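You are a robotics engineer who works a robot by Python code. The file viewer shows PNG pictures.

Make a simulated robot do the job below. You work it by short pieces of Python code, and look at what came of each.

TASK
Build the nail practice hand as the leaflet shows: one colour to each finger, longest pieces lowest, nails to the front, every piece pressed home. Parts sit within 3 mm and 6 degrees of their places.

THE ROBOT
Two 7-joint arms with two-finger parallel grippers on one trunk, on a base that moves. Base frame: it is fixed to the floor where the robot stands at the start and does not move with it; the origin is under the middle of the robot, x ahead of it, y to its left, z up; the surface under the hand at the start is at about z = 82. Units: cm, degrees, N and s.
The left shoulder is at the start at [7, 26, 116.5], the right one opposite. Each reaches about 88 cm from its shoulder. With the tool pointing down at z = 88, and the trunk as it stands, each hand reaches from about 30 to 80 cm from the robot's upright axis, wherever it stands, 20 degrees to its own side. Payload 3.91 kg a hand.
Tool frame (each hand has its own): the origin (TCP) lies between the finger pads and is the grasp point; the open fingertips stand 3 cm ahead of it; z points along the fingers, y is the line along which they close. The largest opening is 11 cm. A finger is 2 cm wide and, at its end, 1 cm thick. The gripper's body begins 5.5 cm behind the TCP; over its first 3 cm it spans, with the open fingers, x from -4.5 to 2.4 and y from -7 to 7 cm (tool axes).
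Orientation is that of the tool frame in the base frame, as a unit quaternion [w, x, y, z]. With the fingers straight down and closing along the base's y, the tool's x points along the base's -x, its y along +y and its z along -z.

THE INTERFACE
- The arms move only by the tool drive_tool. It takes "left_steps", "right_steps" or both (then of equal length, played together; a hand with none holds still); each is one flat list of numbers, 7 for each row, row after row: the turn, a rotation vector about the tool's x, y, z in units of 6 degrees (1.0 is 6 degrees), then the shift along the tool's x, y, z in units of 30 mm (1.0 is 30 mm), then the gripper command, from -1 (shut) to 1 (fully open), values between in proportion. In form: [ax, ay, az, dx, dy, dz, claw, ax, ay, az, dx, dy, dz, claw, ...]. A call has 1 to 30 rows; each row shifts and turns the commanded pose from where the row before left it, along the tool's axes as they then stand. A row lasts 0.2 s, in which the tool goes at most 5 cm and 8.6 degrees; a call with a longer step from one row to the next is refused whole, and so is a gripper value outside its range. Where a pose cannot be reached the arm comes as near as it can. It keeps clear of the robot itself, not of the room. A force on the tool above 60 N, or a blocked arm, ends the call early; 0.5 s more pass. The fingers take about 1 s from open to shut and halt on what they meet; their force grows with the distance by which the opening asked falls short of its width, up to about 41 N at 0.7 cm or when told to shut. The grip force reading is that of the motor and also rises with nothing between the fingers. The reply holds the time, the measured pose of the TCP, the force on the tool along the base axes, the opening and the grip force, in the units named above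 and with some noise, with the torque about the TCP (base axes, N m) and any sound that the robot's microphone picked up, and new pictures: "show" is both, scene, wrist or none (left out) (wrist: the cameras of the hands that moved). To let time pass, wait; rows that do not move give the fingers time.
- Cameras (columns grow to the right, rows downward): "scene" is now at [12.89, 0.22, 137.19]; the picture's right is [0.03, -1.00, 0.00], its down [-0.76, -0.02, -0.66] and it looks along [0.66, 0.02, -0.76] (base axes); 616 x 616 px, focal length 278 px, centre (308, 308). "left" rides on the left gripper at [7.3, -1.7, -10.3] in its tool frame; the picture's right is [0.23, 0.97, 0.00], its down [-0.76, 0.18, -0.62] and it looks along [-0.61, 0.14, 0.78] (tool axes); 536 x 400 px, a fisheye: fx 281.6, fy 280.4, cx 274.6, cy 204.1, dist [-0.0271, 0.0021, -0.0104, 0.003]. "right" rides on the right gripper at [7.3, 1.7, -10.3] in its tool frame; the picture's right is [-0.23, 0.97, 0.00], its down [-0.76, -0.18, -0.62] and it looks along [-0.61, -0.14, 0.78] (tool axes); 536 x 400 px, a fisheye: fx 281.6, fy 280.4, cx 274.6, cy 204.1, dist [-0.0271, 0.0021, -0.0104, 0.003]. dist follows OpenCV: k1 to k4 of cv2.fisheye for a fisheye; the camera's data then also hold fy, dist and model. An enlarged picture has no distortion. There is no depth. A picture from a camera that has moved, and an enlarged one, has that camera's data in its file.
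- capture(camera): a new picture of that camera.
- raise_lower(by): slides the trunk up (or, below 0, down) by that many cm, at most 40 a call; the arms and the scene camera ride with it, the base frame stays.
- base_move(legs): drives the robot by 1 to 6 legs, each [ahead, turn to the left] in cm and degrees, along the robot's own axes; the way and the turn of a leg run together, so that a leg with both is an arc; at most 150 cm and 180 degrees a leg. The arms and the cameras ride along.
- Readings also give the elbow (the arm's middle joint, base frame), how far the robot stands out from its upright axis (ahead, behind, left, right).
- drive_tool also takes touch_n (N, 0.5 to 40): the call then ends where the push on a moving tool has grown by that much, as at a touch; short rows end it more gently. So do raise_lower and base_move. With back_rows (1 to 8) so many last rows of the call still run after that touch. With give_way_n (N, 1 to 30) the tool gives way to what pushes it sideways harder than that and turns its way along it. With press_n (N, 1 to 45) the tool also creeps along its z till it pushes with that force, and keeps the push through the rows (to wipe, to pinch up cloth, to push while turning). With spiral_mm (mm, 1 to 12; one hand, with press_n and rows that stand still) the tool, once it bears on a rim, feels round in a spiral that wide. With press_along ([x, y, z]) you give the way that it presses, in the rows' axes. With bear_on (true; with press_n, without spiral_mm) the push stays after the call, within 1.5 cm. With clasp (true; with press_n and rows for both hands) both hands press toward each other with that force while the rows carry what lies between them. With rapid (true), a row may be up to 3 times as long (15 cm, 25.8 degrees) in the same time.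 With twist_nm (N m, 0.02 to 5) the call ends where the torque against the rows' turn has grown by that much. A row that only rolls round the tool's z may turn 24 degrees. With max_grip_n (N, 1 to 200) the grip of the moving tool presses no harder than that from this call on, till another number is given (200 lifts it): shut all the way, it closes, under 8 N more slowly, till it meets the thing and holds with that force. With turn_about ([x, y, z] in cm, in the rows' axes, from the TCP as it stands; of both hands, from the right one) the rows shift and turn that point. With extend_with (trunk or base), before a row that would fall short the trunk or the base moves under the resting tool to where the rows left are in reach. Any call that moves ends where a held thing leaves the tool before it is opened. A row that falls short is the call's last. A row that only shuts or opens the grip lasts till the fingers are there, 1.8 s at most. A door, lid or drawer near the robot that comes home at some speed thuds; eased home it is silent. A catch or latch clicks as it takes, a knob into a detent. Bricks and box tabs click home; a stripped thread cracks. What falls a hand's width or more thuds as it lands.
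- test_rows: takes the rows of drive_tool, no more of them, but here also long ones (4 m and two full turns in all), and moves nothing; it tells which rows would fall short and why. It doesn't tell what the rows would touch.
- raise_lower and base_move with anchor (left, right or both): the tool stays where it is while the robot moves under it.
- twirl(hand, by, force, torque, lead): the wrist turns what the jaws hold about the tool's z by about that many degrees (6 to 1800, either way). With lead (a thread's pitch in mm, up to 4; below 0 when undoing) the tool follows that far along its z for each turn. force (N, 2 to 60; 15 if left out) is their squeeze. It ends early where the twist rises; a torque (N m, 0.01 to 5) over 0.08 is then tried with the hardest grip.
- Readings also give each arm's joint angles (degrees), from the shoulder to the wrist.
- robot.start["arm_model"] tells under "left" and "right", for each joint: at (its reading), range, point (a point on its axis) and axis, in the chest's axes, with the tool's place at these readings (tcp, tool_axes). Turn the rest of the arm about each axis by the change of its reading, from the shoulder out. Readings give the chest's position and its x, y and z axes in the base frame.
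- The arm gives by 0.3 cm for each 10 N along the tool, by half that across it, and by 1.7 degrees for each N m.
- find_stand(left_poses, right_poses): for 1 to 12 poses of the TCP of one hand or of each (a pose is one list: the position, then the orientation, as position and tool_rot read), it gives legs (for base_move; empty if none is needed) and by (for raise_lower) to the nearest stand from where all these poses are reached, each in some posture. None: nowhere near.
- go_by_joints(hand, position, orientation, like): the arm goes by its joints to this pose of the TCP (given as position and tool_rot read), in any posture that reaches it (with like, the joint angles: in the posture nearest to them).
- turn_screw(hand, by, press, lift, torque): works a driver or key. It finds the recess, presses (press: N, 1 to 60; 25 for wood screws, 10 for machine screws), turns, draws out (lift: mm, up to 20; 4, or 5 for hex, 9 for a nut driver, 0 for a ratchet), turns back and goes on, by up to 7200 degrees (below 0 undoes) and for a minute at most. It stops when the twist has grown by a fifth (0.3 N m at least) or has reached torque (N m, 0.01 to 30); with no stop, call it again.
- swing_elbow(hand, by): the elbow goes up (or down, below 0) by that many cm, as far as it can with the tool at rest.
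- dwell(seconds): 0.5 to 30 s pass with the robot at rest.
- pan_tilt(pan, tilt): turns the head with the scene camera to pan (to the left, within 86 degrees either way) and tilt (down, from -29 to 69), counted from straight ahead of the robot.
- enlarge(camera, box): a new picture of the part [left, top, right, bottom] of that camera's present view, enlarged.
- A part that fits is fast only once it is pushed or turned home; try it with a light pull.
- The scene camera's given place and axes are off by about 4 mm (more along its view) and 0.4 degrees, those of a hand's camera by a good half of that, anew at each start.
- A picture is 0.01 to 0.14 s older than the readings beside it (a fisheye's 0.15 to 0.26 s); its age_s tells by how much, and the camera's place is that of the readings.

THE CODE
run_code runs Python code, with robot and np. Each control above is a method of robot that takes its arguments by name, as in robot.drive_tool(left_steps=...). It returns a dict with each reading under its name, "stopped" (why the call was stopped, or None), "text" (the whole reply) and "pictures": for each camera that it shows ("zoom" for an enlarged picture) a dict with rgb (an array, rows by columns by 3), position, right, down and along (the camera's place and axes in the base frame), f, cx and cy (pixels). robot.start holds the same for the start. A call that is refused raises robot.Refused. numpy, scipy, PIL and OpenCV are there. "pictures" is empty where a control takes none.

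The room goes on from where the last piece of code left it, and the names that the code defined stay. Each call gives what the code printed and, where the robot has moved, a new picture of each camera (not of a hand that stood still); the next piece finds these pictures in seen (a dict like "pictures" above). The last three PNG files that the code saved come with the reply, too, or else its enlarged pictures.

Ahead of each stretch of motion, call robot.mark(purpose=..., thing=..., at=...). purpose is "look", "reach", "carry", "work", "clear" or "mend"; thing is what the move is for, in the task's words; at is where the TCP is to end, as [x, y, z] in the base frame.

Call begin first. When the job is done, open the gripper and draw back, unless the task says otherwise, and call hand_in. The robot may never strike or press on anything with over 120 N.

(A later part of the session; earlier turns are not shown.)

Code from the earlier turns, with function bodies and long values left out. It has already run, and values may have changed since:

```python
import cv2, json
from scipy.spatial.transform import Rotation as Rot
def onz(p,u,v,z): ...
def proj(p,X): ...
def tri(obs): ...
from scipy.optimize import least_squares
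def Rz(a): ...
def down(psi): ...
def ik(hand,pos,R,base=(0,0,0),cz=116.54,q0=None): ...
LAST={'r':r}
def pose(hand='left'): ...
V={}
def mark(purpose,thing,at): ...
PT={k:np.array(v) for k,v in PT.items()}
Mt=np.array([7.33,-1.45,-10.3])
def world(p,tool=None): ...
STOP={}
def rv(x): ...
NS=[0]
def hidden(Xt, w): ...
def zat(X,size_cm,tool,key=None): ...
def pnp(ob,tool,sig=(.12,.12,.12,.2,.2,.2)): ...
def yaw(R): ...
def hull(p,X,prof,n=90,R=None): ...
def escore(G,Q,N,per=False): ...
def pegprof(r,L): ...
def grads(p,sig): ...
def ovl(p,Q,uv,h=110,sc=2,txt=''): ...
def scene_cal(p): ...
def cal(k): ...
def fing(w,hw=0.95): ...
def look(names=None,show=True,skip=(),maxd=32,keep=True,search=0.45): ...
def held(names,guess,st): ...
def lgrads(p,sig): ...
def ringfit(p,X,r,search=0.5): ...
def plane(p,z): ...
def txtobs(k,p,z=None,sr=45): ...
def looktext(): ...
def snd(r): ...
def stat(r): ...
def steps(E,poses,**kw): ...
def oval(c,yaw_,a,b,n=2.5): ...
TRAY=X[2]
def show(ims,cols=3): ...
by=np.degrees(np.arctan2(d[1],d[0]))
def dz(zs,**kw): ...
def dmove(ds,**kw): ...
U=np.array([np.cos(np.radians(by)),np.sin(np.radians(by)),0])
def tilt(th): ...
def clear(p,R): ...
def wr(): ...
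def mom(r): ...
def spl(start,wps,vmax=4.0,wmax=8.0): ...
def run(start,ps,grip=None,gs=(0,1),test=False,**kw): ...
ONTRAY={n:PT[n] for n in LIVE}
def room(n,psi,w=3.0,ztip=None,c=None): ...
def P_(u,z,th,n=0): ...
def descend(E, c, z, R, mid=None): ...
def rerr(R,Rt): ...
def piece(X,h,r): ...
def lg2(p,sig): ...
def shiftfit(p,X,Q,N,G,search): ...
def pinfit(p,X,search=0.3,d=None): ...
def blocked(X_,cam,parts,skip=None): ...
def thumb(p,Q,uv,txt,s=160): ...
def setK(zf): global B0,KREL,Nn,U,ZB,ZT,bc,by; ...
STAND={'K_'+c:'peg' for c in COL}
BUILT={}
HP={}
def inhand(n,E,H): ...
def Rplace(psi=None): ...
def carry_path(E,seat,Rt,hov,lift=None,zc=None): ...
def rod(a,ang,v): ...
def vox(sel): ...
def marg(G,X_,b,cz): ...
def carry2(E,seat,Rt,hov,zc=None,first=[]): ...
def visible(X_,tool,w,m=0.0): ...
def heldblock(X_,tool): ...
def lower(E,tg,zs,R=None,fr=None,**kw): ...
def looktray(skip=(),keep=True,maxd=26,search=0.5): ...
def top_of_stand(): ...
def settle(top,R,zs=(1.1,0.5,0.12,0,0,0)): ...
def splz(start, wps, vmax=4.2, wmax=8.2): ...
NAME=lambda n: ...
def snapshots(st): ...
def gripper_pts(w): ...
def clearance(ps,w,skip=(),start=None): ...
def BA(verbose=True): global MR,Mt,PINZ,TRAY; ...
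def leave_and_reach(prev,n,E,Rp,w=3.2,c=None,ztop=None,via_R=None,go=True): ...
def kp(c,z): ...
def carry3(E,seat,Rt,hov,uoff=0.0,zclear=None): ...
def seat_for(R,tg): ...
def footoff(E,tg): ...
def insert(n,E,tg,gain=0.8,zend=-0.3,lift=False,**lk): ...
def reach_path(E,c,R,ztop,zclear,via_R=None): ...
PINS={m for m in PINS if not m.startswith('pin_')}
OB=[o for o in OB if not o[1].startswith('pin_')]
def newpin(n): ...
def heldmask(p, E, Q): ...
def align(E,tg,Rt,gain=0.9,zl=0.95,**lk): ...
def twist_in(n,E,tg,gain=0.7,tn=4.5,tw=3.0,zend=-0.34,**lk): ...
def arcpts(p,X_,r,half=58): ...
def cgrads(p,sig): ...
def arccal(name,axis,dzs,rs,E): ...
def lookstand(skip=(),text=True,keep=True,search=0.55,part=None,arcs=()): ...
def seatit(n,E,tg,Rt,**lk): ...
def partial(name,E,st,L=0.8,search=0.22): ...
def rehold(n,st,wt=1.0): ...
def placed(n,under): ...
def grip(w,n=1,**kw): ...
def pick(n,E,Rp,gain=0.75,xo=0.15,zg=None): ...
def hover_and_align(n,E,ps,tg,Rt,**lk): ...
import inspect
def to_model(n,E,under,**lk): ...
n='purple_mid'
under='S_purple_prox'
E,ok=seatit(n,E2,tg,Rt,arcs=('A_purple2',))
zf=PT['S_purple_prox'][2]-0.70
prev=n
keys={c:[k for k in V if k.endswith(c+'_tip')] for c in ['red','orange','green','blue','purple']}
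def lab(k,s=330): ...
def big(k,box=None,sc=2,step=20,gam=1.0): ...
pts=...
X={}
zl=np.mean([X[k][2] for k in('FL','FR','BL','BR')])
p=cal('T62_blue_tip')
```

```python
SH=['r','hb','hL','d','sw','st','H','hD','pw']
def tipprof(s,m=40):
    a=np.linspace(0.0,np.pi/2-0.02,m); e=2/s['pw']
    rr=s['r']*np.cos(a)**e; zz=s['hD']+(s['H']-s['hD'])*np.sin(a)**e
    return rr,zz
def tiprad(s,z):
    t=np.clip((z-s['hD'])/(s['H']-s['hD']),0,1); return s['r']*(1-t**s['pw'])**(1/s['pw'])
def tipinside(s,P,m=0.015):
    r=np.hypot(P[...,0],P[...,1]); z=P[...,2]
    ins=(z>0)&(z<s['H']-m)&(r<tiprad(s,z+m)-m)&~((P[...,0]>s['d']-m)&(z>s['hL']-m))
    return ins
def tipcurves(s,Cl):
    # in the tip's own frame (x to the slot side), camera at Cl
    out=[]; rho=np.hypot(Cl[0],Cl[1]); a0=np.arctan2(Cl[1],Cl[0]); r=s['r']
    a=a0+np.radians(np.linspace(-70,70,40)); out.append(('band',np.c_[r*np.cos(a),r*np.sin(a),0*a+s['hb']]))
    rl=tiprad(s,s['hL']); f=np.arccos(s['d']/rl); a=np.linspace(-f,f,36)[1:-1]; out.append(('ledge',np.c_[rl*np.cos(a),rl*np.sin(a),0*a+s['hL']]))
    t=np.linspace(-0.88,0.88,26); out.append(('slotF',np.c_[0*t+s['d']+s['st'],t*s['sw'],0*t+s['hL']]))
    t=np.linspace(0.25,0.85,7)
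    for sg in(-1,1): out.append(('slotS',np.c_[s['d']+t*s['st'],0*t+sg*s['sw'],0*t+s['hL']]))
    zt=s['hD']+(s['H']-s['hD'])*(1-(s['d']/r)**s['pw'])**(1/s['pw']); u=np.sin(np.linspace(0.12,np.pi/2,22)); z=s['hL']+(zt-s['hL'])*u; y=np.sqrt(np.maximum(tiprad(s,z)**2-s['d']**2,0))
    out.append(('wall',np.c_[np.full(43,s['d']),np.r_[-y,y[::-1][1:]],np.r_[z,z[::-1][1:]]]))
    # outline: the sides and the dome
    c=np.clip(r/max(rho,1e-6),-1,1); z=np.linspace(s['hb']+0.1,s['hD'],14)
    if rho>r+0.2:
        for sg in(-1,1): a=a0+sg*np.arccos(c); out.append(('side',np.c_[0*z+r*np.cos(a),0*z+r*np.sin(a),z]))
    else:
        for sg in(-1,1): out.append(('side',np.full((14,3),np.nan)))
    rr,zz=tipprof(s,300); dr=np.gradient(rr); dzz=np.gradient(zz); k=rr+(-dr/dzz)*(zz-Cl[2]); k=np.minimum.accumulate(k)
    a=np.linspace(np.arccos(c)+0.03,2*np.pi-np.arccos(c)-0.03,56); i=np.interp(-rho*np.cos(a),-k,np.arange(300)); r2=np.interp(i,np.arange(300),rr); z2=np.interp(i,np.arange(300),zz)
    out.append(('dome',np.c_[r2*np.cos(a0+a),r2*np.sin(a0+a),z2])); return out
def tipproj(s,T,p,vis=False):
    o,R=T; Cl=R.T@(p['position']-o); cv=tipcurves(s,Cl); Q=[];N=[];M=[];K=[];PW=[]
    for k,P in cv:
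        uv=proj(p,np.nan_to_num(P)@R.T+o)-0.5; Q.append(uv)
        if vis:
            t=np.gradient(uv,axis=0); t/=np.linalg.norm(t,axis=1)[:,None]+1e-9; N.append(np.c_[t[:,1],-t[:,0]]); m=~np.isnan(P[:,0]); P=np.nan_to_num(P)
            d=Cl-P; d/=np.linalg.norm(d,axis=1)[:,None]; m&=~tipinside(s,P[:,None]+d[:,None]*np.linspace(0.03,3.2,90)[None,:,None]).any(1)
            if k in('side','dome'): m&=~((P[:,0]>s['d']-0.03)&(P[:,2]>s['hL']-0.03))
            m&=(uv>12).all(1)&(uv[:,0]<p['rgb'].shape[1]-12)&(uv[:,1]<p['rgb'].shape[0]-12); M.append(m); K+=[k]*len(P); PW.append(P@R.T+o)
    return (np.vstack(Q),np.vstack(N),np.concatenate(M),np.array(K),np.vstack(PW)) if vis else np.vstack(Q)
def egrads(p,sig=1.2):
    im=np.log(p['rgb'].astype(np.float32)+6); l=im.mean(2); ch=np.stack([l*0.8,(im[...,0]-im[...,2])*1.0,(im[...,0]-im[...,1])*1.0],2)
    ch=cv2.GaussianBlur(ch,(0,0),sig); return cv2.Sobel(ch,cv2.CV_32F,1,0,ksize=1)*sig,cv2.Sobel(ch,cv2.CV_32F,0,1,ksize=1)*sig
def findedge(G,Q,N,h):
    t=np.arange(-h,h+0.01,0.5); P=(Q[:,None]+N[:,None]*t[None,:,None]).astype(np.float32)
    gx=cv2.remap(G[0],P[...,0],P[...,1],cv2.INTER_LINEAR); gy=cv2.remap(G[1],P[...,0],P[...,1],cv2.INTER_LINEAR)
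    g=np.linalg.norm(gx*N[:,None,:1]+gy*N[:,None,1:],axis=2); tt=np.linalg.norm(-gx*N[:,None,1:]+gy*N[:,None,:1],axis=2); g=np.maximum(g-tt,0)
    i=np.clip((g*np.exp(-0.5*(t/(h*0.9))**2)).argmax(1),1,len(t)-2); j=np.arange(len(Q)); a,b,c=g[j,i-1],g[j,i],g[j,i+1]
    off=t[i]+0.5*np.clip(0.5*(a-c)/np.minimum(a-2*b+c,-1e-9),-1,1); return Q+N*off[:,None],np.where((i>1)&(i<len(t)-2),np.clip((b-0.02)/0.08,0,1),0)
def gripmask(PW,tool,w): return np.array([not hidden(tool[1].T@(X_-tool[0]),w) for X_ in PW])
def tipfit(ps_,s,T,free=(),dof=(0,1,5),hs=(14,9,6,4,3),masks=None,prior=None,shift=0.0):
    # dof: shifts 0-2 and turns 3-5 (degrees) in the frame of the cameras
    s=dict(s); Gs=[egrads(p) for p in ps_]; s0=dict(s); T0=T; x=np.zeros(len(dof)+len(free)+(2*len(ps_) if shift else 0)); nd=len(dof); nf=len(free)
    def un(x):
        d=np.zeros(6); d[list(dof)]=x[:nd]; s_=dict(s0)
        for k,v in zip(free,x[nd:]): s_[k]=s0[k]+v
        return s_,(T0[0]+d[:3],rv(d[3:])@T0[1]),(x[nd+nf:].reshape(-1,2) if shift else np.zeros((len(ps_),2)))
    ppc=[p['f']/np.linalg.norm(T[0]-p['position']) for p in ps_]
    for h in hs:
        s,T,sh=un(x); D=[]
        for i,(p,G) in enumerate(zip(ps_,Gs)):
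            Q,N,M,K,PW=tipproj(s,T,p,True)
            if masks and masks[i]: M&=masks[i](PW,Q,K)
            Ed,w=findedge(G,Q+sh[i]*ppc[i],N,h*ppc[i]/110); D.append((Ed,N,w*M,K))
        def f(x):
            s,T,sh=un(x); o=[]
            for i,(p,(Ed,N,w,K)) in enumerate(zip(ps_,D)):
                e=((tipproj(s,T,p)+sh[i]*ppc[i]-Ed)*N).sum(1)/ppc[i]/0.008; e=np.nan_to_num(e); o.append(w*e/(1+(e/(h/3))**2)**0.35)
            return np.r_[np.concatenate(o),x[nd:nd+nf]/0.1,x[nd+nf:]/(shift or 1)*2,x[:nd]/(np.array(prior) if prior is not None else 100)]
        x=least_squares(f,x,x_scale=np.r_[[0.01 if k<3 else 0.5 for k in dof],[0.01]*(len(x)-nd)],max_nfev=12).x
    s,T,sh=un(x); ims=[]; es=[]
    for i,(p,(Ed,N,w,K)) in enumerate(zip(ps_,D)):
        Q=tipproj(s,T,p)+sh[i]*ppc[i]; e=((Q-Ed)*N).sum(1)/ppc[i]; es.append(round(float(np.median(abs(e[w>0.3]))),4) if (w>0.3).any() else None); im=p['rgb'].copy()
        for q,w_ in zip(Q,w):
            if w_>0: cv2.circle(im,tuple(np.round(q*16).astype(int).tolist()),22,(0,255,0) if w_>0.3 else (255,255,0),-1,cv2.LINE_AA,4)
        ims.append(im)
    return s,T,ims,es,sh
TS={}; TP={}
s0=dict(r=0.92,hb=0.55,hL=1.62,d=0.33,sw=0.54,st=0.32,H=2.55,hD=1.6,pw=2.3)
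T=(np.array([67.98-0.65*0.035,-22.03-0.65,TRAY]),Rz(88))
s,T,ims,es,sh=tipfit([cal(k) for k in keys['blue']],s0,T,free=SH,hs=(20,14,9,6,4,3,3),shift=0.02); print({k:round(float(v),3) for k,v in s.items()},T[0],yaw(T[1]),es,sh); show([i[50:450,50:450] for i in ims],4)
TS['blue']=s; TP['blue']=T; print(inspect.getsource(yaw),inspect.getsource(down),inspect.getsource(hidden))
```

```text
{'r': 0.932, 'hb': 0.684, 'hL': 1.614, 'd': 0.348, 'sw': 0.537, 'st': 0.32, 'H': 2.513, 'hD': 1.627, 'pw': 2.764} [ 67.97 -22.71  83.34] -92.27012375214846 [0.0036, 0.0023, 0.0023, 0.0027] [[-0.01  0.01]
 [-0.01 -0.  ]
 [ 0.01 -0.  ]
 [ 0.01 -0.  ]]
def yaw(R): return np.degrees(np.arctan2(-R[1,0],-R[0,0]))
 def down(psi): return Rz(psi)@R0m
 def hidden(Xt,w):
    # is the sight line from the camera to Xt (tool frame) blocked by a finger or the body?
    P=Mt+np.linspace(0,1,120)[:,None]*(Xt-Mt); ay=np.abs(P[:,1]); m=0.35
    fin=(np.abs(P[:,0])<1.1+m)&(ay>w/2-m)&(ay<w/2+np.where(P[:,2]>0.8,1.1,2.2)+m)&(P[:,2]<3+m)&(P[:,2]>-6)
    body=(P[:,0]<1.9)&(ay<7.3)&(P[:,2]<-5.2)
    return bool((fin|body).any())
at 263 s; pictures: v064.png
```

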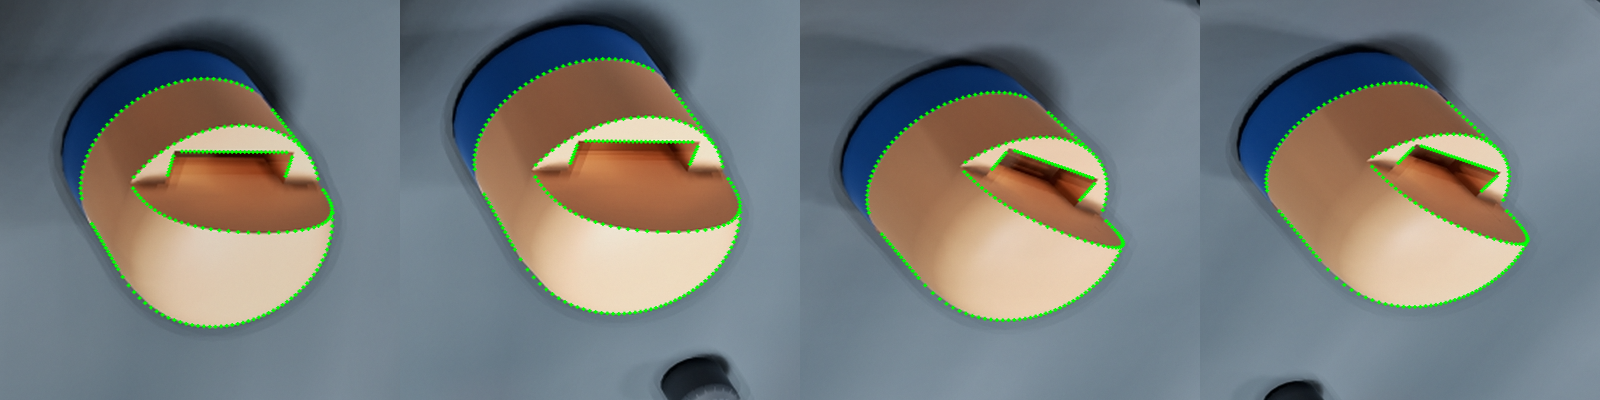

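```python
az=lambda R: np.degrees(np.arctan2(R[1,0],R[0,0]))
print(tri([(cal('T44_red_tip'),332.5,167),(cal('T43_red_tip'),320.5,187.5)])[0][2]-TRAY)
init={'red':('T44_red_tip',(332,166.5),(366,262),1.05),'green':('T50_green_tip',(274.5,193.5),(172,268),0.99),'orange':('T71_orange_tip',(161,325),(235,375),0.96),'purple':('T28_purple_tip',(318,213),(378,312),0.88)}
use={'red':keys['red'],'green':keys['green'][:4],'orange':keys['orange'][2:]+['T43_orange_tip'],'purple':keys['purple']}
allim=[]
for c,(k,a,b,r_) in init.items():
    s0=dict(TS['blue']); f=r_/0.93; s0.update(r=r_,d=r_-0.585)
    if c=='red': s0.update(hL=1.75,hD=1.75,H=2.75)
    A,B=[onz(cal(k),u+.5,v+.5,TRAY+s0['hL']) for u,v in(a,b)]; t=(B-A)/np.linalg.norm(B-A); nn=np.array([-t[1],t[0],0]); m=(A+B)/2
    if nn@(m-ONTRAY[c+'_tip'])<0: nn=-nn
    T=(np.r_[(m-nn*(s0['d']+s0['st']))[:2],TRAY],Rz(np.degrees(np.arctan2(nn[1],nn[0]))))
    s,T,ims,es,sh=tipfit([cal(k) for k in use[c]],s0,T,free=SH,hs=(24,20,14,9,6,4,3,3),shift=0.02); print(c,np.linalg.norm(B-A),{k:round(float(v),3) for k,v in s.items()},T[0],az(T[1]),es,abs(sh).max())
    TS[c]=s; TP[c]=T; allim+=[cv2.resize(i[30:470,50:490],(330,330),interpolation=cv2.INTER_AREA) for i in ims]
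show(allim,6)
```

```text
1.5920523508633835
red 1.2557671318143633 {'r': 1.099, 'hb': 0.703, 'hL': 1.629, 'd': 0.464, 'sw': 0.635, 'st': 0.324, 'H': 2.912, 'hD': 1.949, 'pw': 3.095} [ 70.23 -16.43  83.34] 45.18171695103134 [0.0023, 0.0021, 0.0058, 0.0039, 0.0036, 0.0034] 0.01577414437746822
green 1.1332330860675826 {'r': 1.003, 'hb': 0.637, 'hL': 1.602, 'd': 0.394, 'sw': 0.581, 'st': 0.329, 'H': 2.69, 'hD': 1.666, 'pw': 3.111} [70.02 -5.5  83.34] 140.48955781846385 [0.004, 0.0043, 0.0053, 0.0054] 0.016741014113595663
orange 1.0955512811188615 {'r': 0.962, 'hb': 0.72, 'hL': 1.653, 'd': 0.362, 'sw': 0.555, 'st': 0.296, 'H': 2.639, 'hD': 1.635, 'pw': 3.057} [ 63.68 -18.83  83.34] -98.78893666653391 [0.0045, 0.0029, 0.0028, 0.0031, 0.004] 0.01532998170711015
purple 1.0231865863149152 {'r': 0.882, 'hb': 0.673, 'hL': 1.598, 'd': 0.316, 'sw': 0.507, 'st': 0.312, 'H': 2.403, 'hD': 1.468, 'pw': 2.922} [53.69  1.49 83.34] 35.978264466488525 [0.0029, 0.0022, 0.0033, 0.0043] 0.01131164030014007
at 263 s; pictures: v065.png
```

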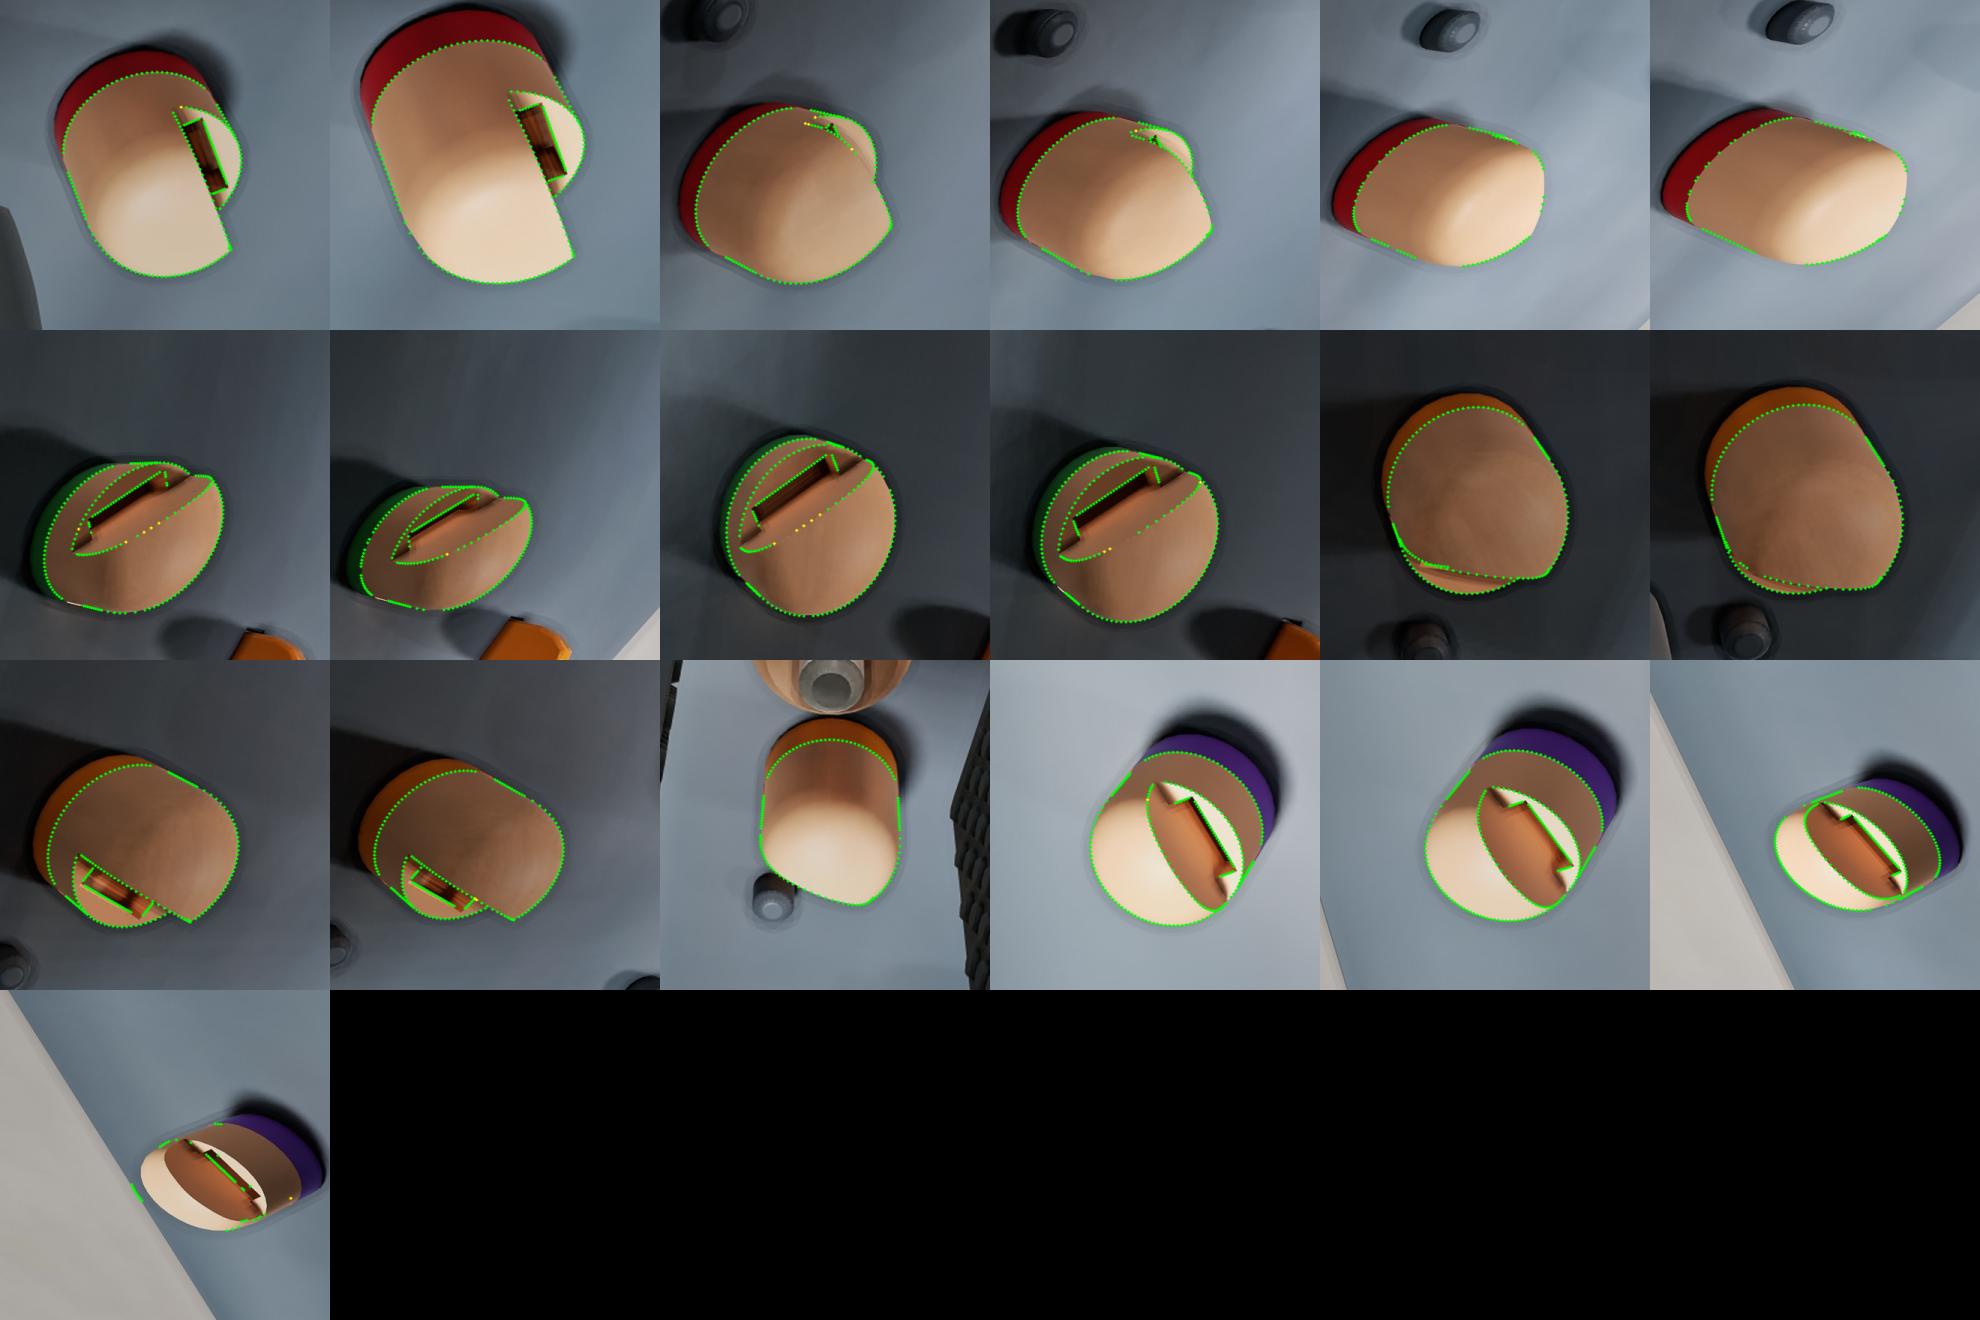

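```python
use['purple']=keys['purple'][:3]; use['blue']=keys['blue']
for c in TS:
    s0=dict(TS[c]); s0.update(hb=0.69,hL=1.615,st=0.32,pw=3.0)
    s,T,ims,es,sh=tipfit([cal(k) for k in use[c]],s0,TP[c],free=['r','d','sw','H','hD'],dof=(0,1,2,5),hs=(6,4,3,3),shift=0.02); print(c,{k:round(float(s[k]),3) for k in['r','d','sw','H','hD']},T[0],round(T[0][2]-TRAY,3),round(az(T[1]),1),es)
    TS[c]=s; TP[c]=T; PT['L_'+c]=T[0]+[0,0,1.6]; ONTRAY[c+'_tip']=np.r_[T[0][:2],T[0][2]+s['H']-0.12]
for c in ['red','orange','green','blue','purple']:
    d_=(az(TP[c][1])-(by-90)+180)%360-180; Rp=down(by-180+d_); o=TP[c][0]
    pins=sorted((round(float(np.hypot(max(abs(q[0]-0.1)-1.1,0),max(abs(q[1])-1.5-1.1,0))-0.33),2),k) for k in PT if k.startswith('pin') for q in[Rp.T@(PT[k]-o)])[0]
    print(c,round(d_,1),room(c+'_tip',by-180+d_,3.0),pins)
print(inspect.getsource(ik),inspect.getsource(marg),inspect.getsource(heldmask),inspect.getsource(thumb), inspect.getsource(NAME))
```

```text
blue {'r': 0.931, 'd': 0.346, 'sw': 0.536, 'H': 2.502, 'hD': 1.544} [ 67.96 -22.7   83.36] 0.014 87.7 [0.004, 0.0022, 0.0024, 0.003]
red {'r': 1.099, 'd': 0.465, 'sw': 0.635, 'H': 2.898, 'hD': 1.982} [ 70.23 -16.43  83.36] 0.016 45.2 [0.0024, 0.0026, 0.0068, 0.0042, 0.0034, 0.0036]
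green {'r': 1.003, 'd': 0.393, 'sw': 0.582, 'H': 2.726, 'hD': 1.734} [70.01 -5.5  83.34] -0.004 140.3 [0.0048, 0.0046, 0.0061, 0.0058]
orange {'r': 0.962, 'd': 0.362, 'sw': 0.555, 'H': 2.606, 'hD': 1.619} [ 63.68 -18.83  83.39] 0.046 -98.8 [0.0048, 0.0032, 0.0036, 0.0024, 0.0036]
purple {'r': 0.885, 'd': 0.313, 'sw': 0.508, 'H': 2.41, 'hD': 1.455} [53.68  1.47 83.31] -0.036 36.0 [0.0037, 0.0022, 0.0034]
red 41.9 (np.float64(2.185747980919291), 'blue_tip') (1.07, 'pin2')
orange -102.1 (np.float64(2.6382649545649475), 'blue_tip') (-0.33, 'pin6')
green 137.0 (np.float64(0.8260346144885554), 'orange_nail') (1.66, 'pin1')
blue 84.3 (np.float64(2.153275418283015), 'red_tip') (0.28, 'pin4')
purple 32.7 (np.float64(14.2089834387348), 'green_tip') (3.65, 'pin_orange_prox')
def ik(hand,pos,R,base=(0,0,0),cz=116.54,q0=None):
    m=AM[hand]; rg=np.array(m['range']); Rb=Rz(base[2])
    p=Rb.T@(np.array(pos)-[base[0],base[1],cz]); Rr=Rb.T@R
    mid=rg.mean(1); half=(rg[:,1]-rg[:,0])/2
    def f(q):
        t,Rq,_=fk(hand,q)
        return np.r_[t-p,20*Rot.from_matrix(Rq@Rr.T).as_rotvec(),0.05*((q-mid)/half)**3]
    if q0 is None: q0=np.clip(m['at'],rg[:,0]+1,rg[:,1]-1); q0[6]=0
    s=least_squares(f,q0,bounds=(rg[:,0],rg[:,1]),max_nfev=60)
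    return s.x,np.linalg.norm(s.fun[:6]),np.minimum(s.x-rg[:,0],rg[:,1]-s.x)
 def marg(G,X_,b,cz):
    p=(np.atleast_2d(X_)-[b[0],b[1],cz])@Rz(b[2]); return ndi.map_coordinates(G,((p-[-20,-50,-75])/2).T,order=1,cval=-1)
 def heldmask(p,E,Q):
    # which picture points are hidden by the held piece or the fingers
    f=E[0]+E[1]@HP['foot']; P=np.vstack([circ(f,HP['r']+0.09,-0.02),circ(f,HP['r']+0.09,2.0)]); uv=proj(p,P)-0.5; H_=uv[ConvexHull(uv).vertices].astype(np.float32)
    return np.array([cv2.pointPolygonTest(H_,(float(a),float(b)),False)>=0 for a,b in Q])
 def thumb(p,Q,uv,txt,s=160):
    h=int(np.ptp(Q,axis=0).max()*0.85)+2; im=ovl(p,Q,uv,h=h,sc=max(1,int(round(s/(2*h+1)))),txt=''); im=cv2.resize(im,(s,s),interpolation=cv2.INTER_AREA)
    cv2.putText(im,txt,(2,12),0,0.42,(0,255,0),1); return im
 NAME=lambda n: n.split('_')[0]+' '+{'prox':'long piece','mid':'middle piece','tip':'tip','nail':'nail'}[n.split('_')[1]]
at 263 s; pictures: none, as the robot has not moved
```

```python
def tipobs(c,T,E,st,w,search=0.45,dof=(0,1,5),others=None,size=4.4):
    s=TS[c]; k=st+'_L_'+c; zat(T[0]+[0,0,1.3],size,E,k); V[k]['stop']=st; p=world(V[k],E)
    def mk(PW,Q,K):
        m=gripmask(PW,E,w)
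        if others: m&=others(PW)
        return m
    Q,N,M,K,PW=tipproj(s,T,p,True); M&=mk(PW,Q,K)
    if M.sum()<50: return None
    X_=T[0]+[0,0,1.6]; uv,sc,_=shiftfit(p,X_,Q[M],N[M],egrads(p,2.0),search); T1=(onz(p,uv[0]+.5,uv[1]+.5,X_[2])-[0,0,1.6],T[1])
    _,T2,ims,es,_=tipfit([p],s,T1,dof=dof,hs=(7,5,3,3),masks=[mk]); uv=proj(p,T2[0]+[0,0,1.6])[0]-0.5
    im=cv2.resize(ims[0],(300,300),interpolation=cv2.INTER_AREA); cv2.putText(im,'%s %.1f %s'%(c,az(T2[1]),es[0]),(2,14),0,0.5,(0,255,0),1)
    return (k,'L_'+c,uv[0],uv[1]),T2,im,es[0]
def looktray(skip=(),keep=True,maxd=26,search=0.5):
    NS[0]+=1; st='T%02d'%NS[0]; tool=pose('left'); w=LAST['r']['left_gripper_width']; ob=[]; ims=[]; cam=tool[0]+tool[1]@Mt
    def usable(n,X_,me): return me not in skip and visible(X_,tool,w) and visible(X_-[0,0,0.5],tool,w) and np.linalg.norm(X_-cam)<maxd and not heldblock(X_,tool) and not blocked(X_-[0,0,0.2],cam,ONTRAY,me)
    for c in TP:
        n=c+'_tip'
        if n not in ONTRAY or not usable(n,PT['L_'+c],n): continue
        o=tipobs(c,TP[c],tool,st,w,search)
        if o: ob.append(o[0]); ims.append(o[2])
    E=pnp(ob,tool,sig=(.1,.1,.1,.15,.15,.15))[0] if len(ob)>=1 else tool; n1=len(ob)
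    for n in sorted(PINS):
        if not usable(n,PT[n],n): continue
        k=st+'_'+n; p=zat(PT[n],3.2,tool,k); p['stop']=st
        uv,s,Q=pinfit(world(p,E),PT[n],0.2 if n1>=2 else 0.35); ob.append((k,n,uv[0],uv[1])); ims.append(thumb(p,Q,uv,n,150))
    E,x,res=pnp(ob,tool,sig=(.1,.1,.1,.15,.15,.15)) if ob else (tool,np.zeros(6),[])
    print(st,'corr',x,'n',len(ob),'med',np.round(np.median(res),3) if ob else None,{o[1]:round(float(e),3) for o,e in zip(ob,res) if e>0.03}); STOP[st]=E
    if keep: OB.extend([o for o,e in zip(ob,res) if e<0.1])
    return E,st,ims
def tipheld(c,Tt,st,search=0.3):
    # Tt: the tip's pose in the tool frame; measured anew with its depth kept
    I=(np.zeros(3),down(0)); tool=pose('left'); k=st+'_h_'+c; zat(tool[0]+tool[1]@(Tt[0]+Tt[1]@[0,0,1.4]),4.2,tool,k); p=world(V[k],I); w=LAST['r']['left_gripper_width']
    T=(I[1]@Tt[0],I[1]@Tt[1]); s=TS[c]
    def mk(PW,Q,K):
        Pt=PW@I[1]; return np.array([not hidden2(X_,w) for X_ in Pt])
    Q,N,M,K,PW=tipproj(s,T,p,True); M&=mk(PW,Q,K)
    X_=T[0]+T[1]@[0,0,1.6]; uv,sc,_=shiftfit(p,X_,Q[M],N[M],egrads(p,2.0),search); T1=(onz(p,uv[0]+.5,uv[1]+.5,X_[2])-T[1]@[0,0,1.6],T[1])
    _,T2,ims,es,_=tipfit([p],s,T1,dof=(0,1,5),hs=(7,5,3,3),masks=[mk]); cv2.putText(ims[0],str(es),(2,14),0,0.5,(0,255,0),1)
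    return (I[1].T@T2[0],I[1].T@T2[1]),ims[0]
def hidden2(Xt,w,m=0.08):
    P=Mt+np.linspace(0,1,160)[:,None]*(Xt-Mt); ay=np.abs(P[:,1])
    return bool(((np.abs(P[:,0])<1.0+m)&(ay>w/2-m)&(P[:,2]<3+m)&(P[:,2]>-6)).any())
def sethp(n,Tt):
    c=n.split('_')[0]; HP.update(n=n,T=Tt,foot=Tt[0].copy(),ax=-Tt[1][:,2],peg=Tt[0]+Tt[1][:,2]*(TS[c]['H']-0.3),L=TS[c]['H'],r=TS[c]['r'])
    HP['foot'][1]*=0.6; HP['dpsi']=np.degrees(np.arctan2(Tt[1][0,0],Tt[1][1,0]))
def tipyaw(c): return (az(TP[c][1])-(by-90)+180)%360-180
def picktip(n,E,Rp,hz=0.45,gain=0.75,xo=0.1):
    c=n.split('_')[0]; T=TP[c]; q=T[0]+Rp[:,0]*xo; c2=E[0]+(q-E[0])*gain
    ps=descend(E,c2,TRAY+hz+3.02,Rp); cl=clearance(ps,LAST['r']['left_gripper_width'],start=E,skip=(n,)); print('clear',cl); assert cl[0]>0.15
    r=run(E,ps); r=grip(0,n=3,max_grip_n=8); del ONTRAY[n]; HP.update(foot=E[1].T@(T[0]-ps[-1][0]),r=TS[c]['r']); HP['peg']=HP['foot']-[0,0,TS[c]['H']]
    E,st,ims=looktray(); snapshots(st); g=E[1].T@(np.r_[T[0][:2],TRAY]-E[0]); Rt_=E[1].T@T[1]
    Rt_=Rot.from_rotvec([-np.arctan2(Rt_[1,2],-Rt_[2,2]),0,0]).as_matrix()@Rt_
    Tt,im=tipheld(c,(g*[1,0,1],Rt_),st); sethp(n,Tt); print('was',g,'held',Tt[0],'ax',HP['ax'],'dpsi',HP['dpsi'],rerr(E[1],Rp))
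    show([im]+ims,7); return E
n='red_tip'; under='S_red_prox'; c='red'; Rp=down(by-180+tipyaw(c))
E2=leave_and_reach(prev,n,E,Rp,w=3.3,c=TP[c][0],ztop=TRAY+TS[c]['H'],via_R=tipyaw(c))
```

```text
clear (0.78, 'S_purple_mid', 0) (0.89, 'red_tip', 15)
21 every row is in reach
grip None w 3.28 gf 0.0 F [-0.1, 0.9, 0.3] []
n 21 t 268.0 err [-0.15 -0.07  0.06] [-0.24 -0.27  0.01] F [-0.6, 0.4, 0.1] w 3.28 q [64.9, 27.8, -97.2, 63.8, -62.8, -11.5, 82.7] cz 142.68 ["left joints allow a turn about the tool's z of: [280.0, -120.0]"]
T76 corr [ 0.04 -0.01 -0.03  0.02  0.07 -0.05] n 7 med 0.007 {}
part in tool [-0.16  0.14  3.73] [-0.21 -0.21 -0.04]
at 268 s; pictures: scene, left, v066.png
```

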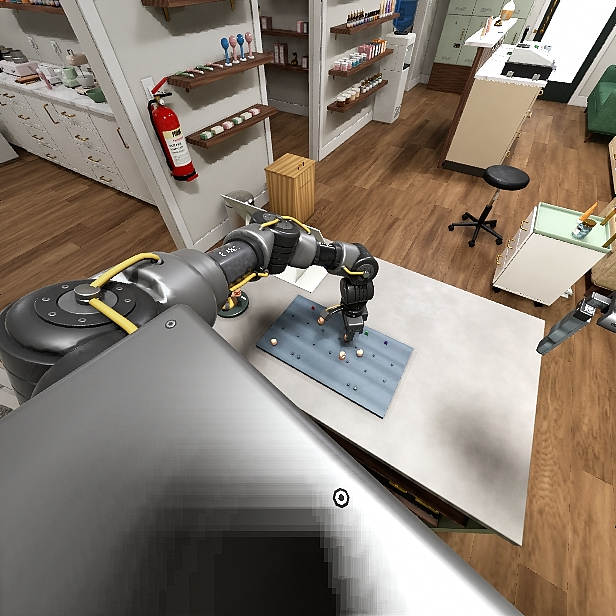

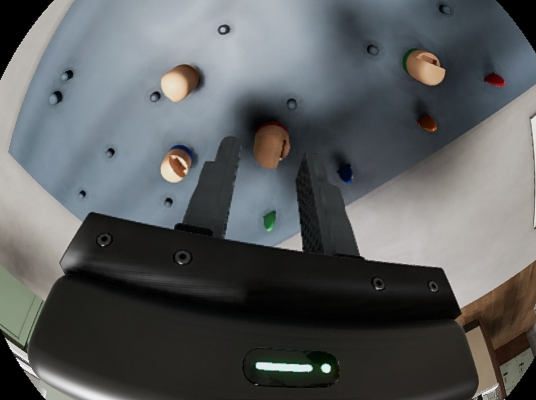

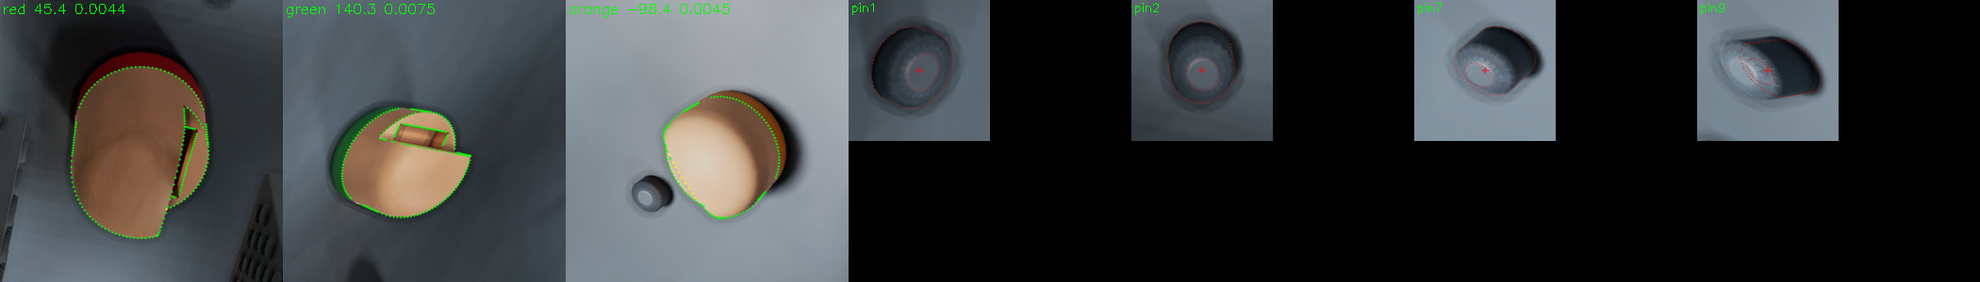

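```python
E=picktip(n,E2,Rp); print(HP)
```

```text
clear (1.6, 'blue_nail', 4)
n 5 t 269.3 err [-0.08  0.16  0.03] [ 0.3   0.12 -0.03] F [-0.6, -0.5, -0.6] w 3.28 q [62.3, 24.9, -98.3, 56.3, -59.6, -10.0, 78.7] cz 142.68 ["left joints allow a turn about the tool's z of: [280.0, -310.0]"]
grip None w 2.15 gf 10.2 F [-0.2, 0.2, 0.6] []
T77 corr [ 0.04  0.    0.03 -0.    0.09  0.07] n 7 med 0.008 {}
was [-0.25 -0.08  3.55] held [-0.25 -0.    3.55] ax [-0.01  0.    1.  ] dpsi 0.19744066335710067 [ 0.19  0.26 -0.07]
{'foot': array([-0.25, -0.  ,  3.55]), 'r': np.float64(1.0989903503990657), 'peg': array([-0.24, -0.  ,  0.95]), 'n': 'red_tip', 'T': (array([-0.25, -0.  ,  3.55]), array([[ 0.  ,  1.  ,  0.01],
       [ 1.  , -0.  , -0.  ],
       [ 0.  ,  0.01, -1.  ]])), 'ax': array([-0.01,  0.  ,  1.  ]), 'L': np.float64(2.8982577136304575), 'dpsi': np.float64(0.19744066335710067)}
at 271 s; pictures: scene, left, v067.png
```

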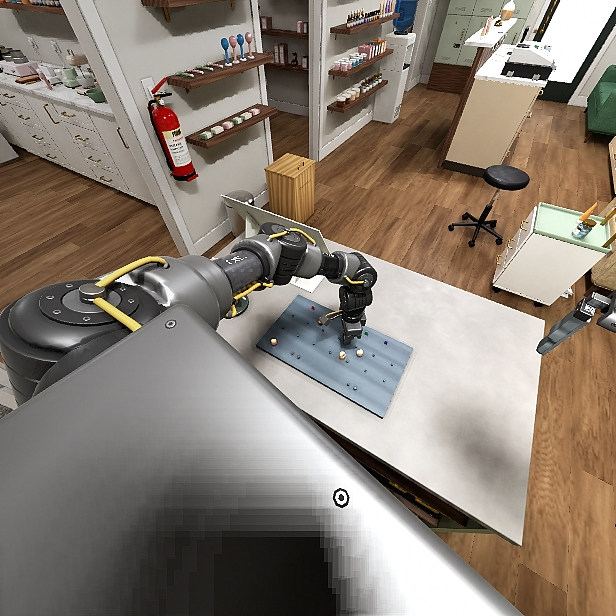

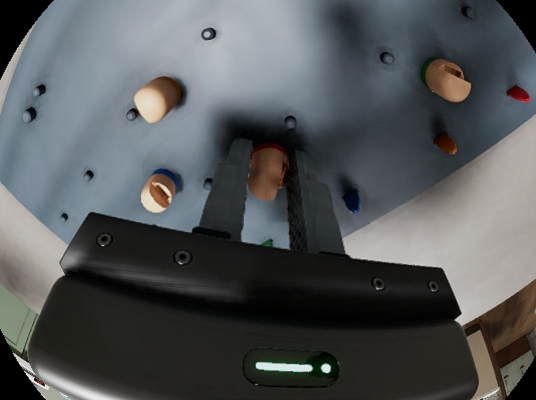

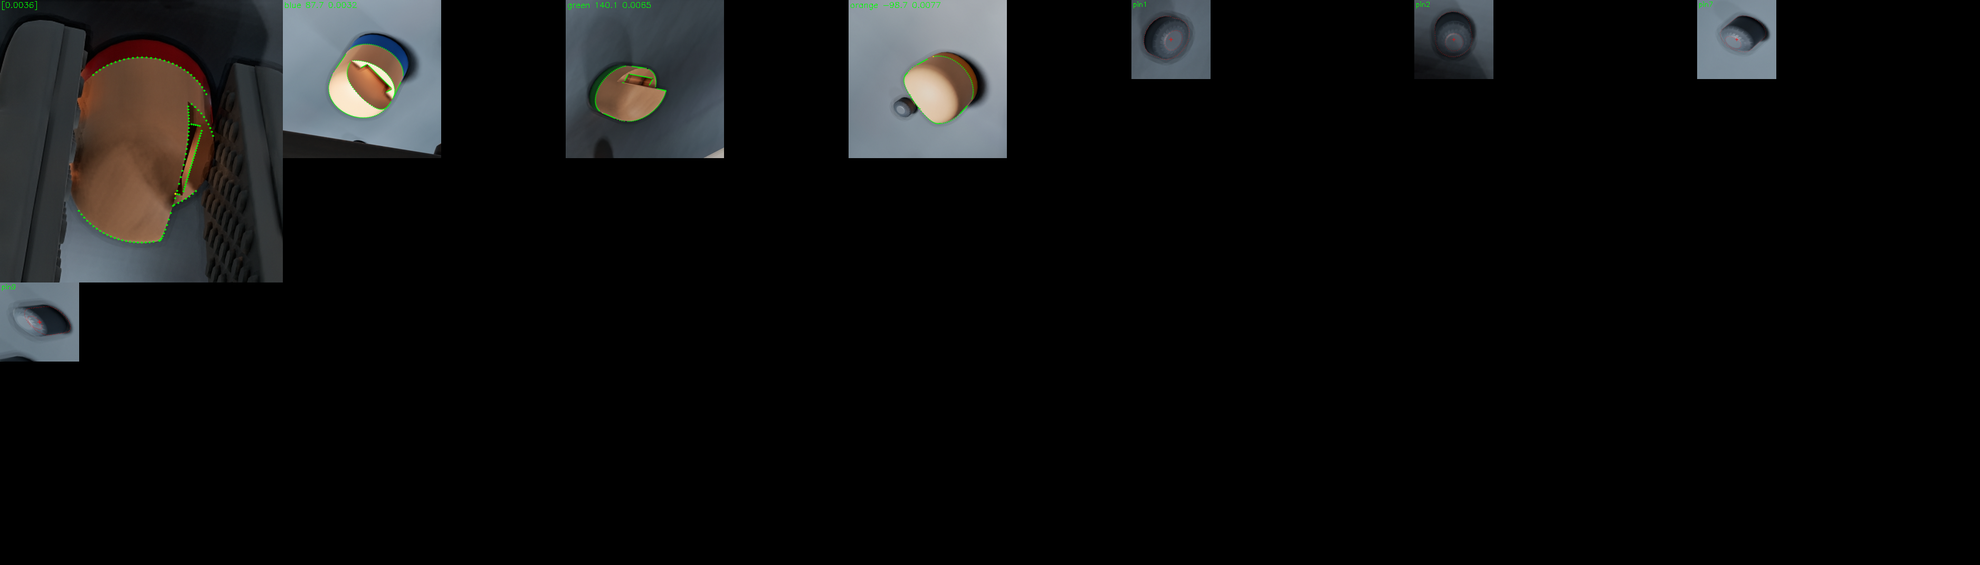

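```python
RAD={'red':1.12,'orange':0.98,'green':1.02,'blue':0.95,'purple':0.9}
def cyls(skip=()):
    o=[]
    for m in STAND:
        if m not in skip: o+=[(PT[m][:2],PT[m][2]-0.68,RAD[m.split('_')[1]]),(PT[m][:2],PT[m][2]+0.12,0.35)]
    for m,X_ in BUILT.items():
        if m not in skip: o.append((X_[:2],X_[2],0.6 if 'nail' in m else RAD[m.split('_')[0]]))
    return o
def occl(cam,skip=(),m=0.08):
    def f(PW):
        P=PW[:,None]+(cam-PW)[:,None]*np.linspace(0.01,1,160)[None,:,None]; ok=np.ones(len(PW),bool)
        for c_,zt,r_ in cyls(skip): ok&=~((np.linalg.norm(P[...,:2]-c_,axis=2)<r_+m)&(P[...,2]<zt+m)).any(1)
        return ok
    return f
def tipheld(c,Tt,st,search=0.3,E=None,skip=()):
    I=(np.zeros(3),down(0)); tool=pose('left'); k=st+'_h_'+c; zat(tool[0]+tool[1]@(Tt[0]+Tt[1]@[0,0,1.4]),4.2,tool,k); p=world(V[k],I); w=LAST['r']['left_gripper_width']
    T=(I[1]@Tt[0],I[1]@Tt[1]); s=TS[c]
    def mk(PW,Q,K):
        Pt=PW@I[1]; m=np.array([not hidden2(X_,w) for X_ in Pt])
        if E: m&=occl(E[0]+E[1]@Mt,skip)(Pt@E[1].T+E[0])
        return m
    Q,N,M,K,PW=tipproj(s,T,p,True); M&=mk(PW,Q,K)
    if M.sum()<40: return Tt,p['rgb'].copy()
    X_=T[0]+T[1]@[0,0,1.6]; uv,sc,_=shiftfit(p,X_,Q[M],N[M],egrads(p,2.0),search); T1=(onz(p,uv[0]+.5,uv[1]+.5,X_[2])-T[1]@[0,0,1.6],T[1])
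    _,T2,ims,es,_=tipfit([p],s,T1,dof=(0,1,5),hs=(7,5,3,3),masks=[mk]); cv2.putText(ims[0],str(es),(2,14),0,0.5,(0,255,0),1)
    return (I[1].T@T2[0],I[1].T@T2[1]),ims[0]
def zbehind(tg): return max([X_[2]+0.15 for X_ in [PT[m] for m in STAND]+list(BUILT.values()) if (X_-tg)@U<0.8])
def tip_to_model(n,E,under,dyaw,**lk):
    c=n.split('_')[0]; HP['dyaw']=dyaw-0*HP['dpsi']; Rt=Rplace(by-180-HP['dpsi']); tg=PT[under]; print('slot az',az(Rt@HP['T'][1])); ps=carry3(E,seat_for(Rt,tg),Rt,1.7,0.25,zbehind(tg)); w=LAST['r']['left_gripper_width']
    cl=clearance(ps,w,start=E); print('clear',cl,clearance(ps[3:],w))
    if not run(E,ps,test=True) or cl[0]<0.15: return None,tg,Rt
    mark('carry',NAME(n),seat_for(Rt,tg)); r=run(E,ps)
    if r['stopped'] or 'out of reach' in r['text']: return None,tg,Rt
    E,st,ims=lookstand(part=under,**lk); Tt,im=tipheld(c,HP['T'],st,0.15,E,skip=(under,)); print('slip',Tt[0]-HP['T'][0]); sethp(n,Tt)
    print('off',footoff(E,tg),rerr(E[1],Rt),'slot az',az(E[1]@Tt[1])); show([cv2.resize(im,(400,400))]+ims,7); return E,tg,Rt
E2,tg,Rt=tip_to_model(n,E,under,-tipyaw(c))
```

```text
slot az 3.3319142983412604
clear (0.69, 'S_orange_mid', 13) (0.69, 'S_orange_mid', 9)
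20 every row is in reach
n 20 t 275.4 err [-0.19 -0.01  0.08] [ 0.18 -0.33  0.27] F [0.1, 0.3, 0.4] w 2.15 q [73.6, 75.1, -99.3, 76.5, -64.4, 1.1, 8.5] cz 143.25 ["left joints allow a turn about the tool's z of: [190.0, -160.0]"]
T78 corr [ 0.07 -0.08 -0.02 -0.1   0.16 -0.04] {'S_orange_mid': 0.006, 'S_green_mid': 0.008, 'S_blue_mid': 0.001, 'txtN': 0.009}
slip [ 0. -0. -0.]
off [-0.12  0.17  1.76] [ 0.08 -0.17  0.23] slot az 3.308999325543958
at 275 s; pictures: scene, left, v068.png
```

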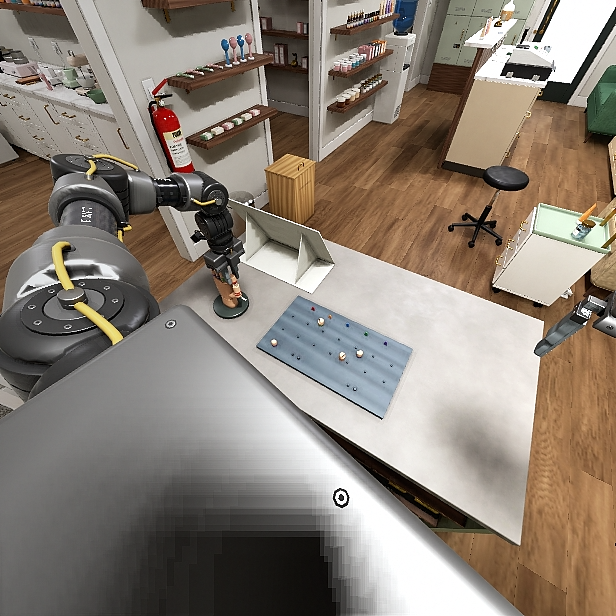

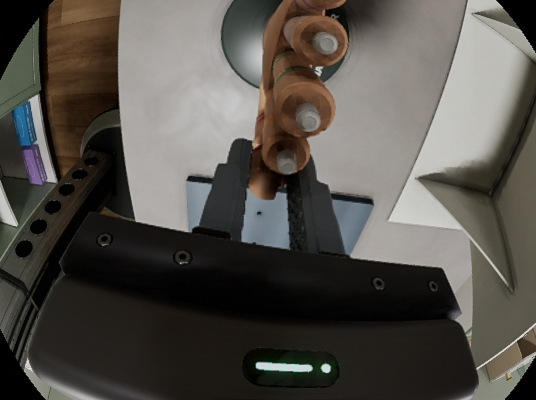

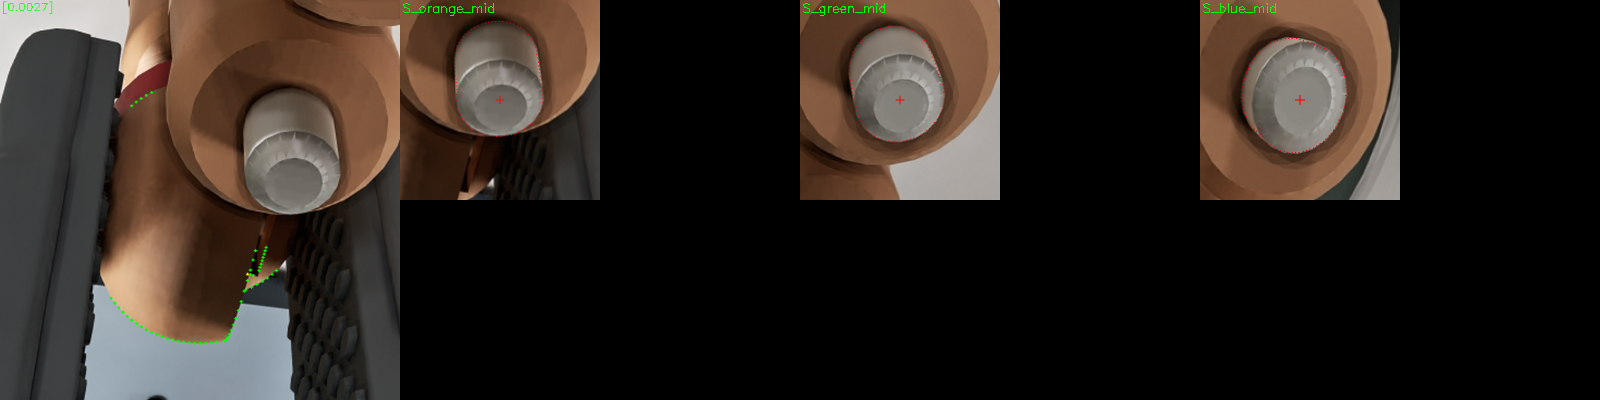

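```python
E,ok=seatit(n,E2,tg,Rt); print(ok,'slot az',az(E[1]@HP['T'][1]))
```

```text
stopped None pos [57.01, 20.54, 101.71] F [-0.4, 0.3, 0.5] [0.32, 0.31, -0.09] T [-0.01, 0.02, 0.02] w 2.15 gf 10.7 t 277.1 ["left joints allow a turn about the tool's z of: [190.0, -170.0]"]
T79 corr [-0.04 -0.14  0.09  0.02  0.01 -0.02] {'S_orange_mid': 0.01, 'S_green_mid': 0.005, 'S_blue_mid': 0.006, 'txtN': 0.001}
off [0.05 0.06 1.1 ] [ 0.03 -0.16 -0.08]
stopped stopped in row 4 (left hand): the force on the tool changed by as much as was asked; the commanded pose now lies on the row's line, as far along as the tool got pos [56.83, 20.31, 101.35] F [1.1, 0.7, -0.8] None T [0.02, 0.04, 0.0] w 2.15 gf 10.8 t 278.5 ["left joints allow a turn about the tool's z of: [190.0, -160.0]", "stopped in row 4 (left hand): the force on the tool changed by as much as was asked; the commanded pose now lies on the row's line, as far along as the tool got"]
T80 corr [ 0.07  0.03  0.    0.01  0.02 -0.05] {'S_orange_mid': 0.009, 'S_green_mid': 0.005, 'S_blue_mid': 0.006}
off [-0.   -0.    0.66]
False slot az 5.170417999491542
at 279 s; pictures: scene, left, 703_zoom.png, 704_zoom.png, 705_zoom.png
```

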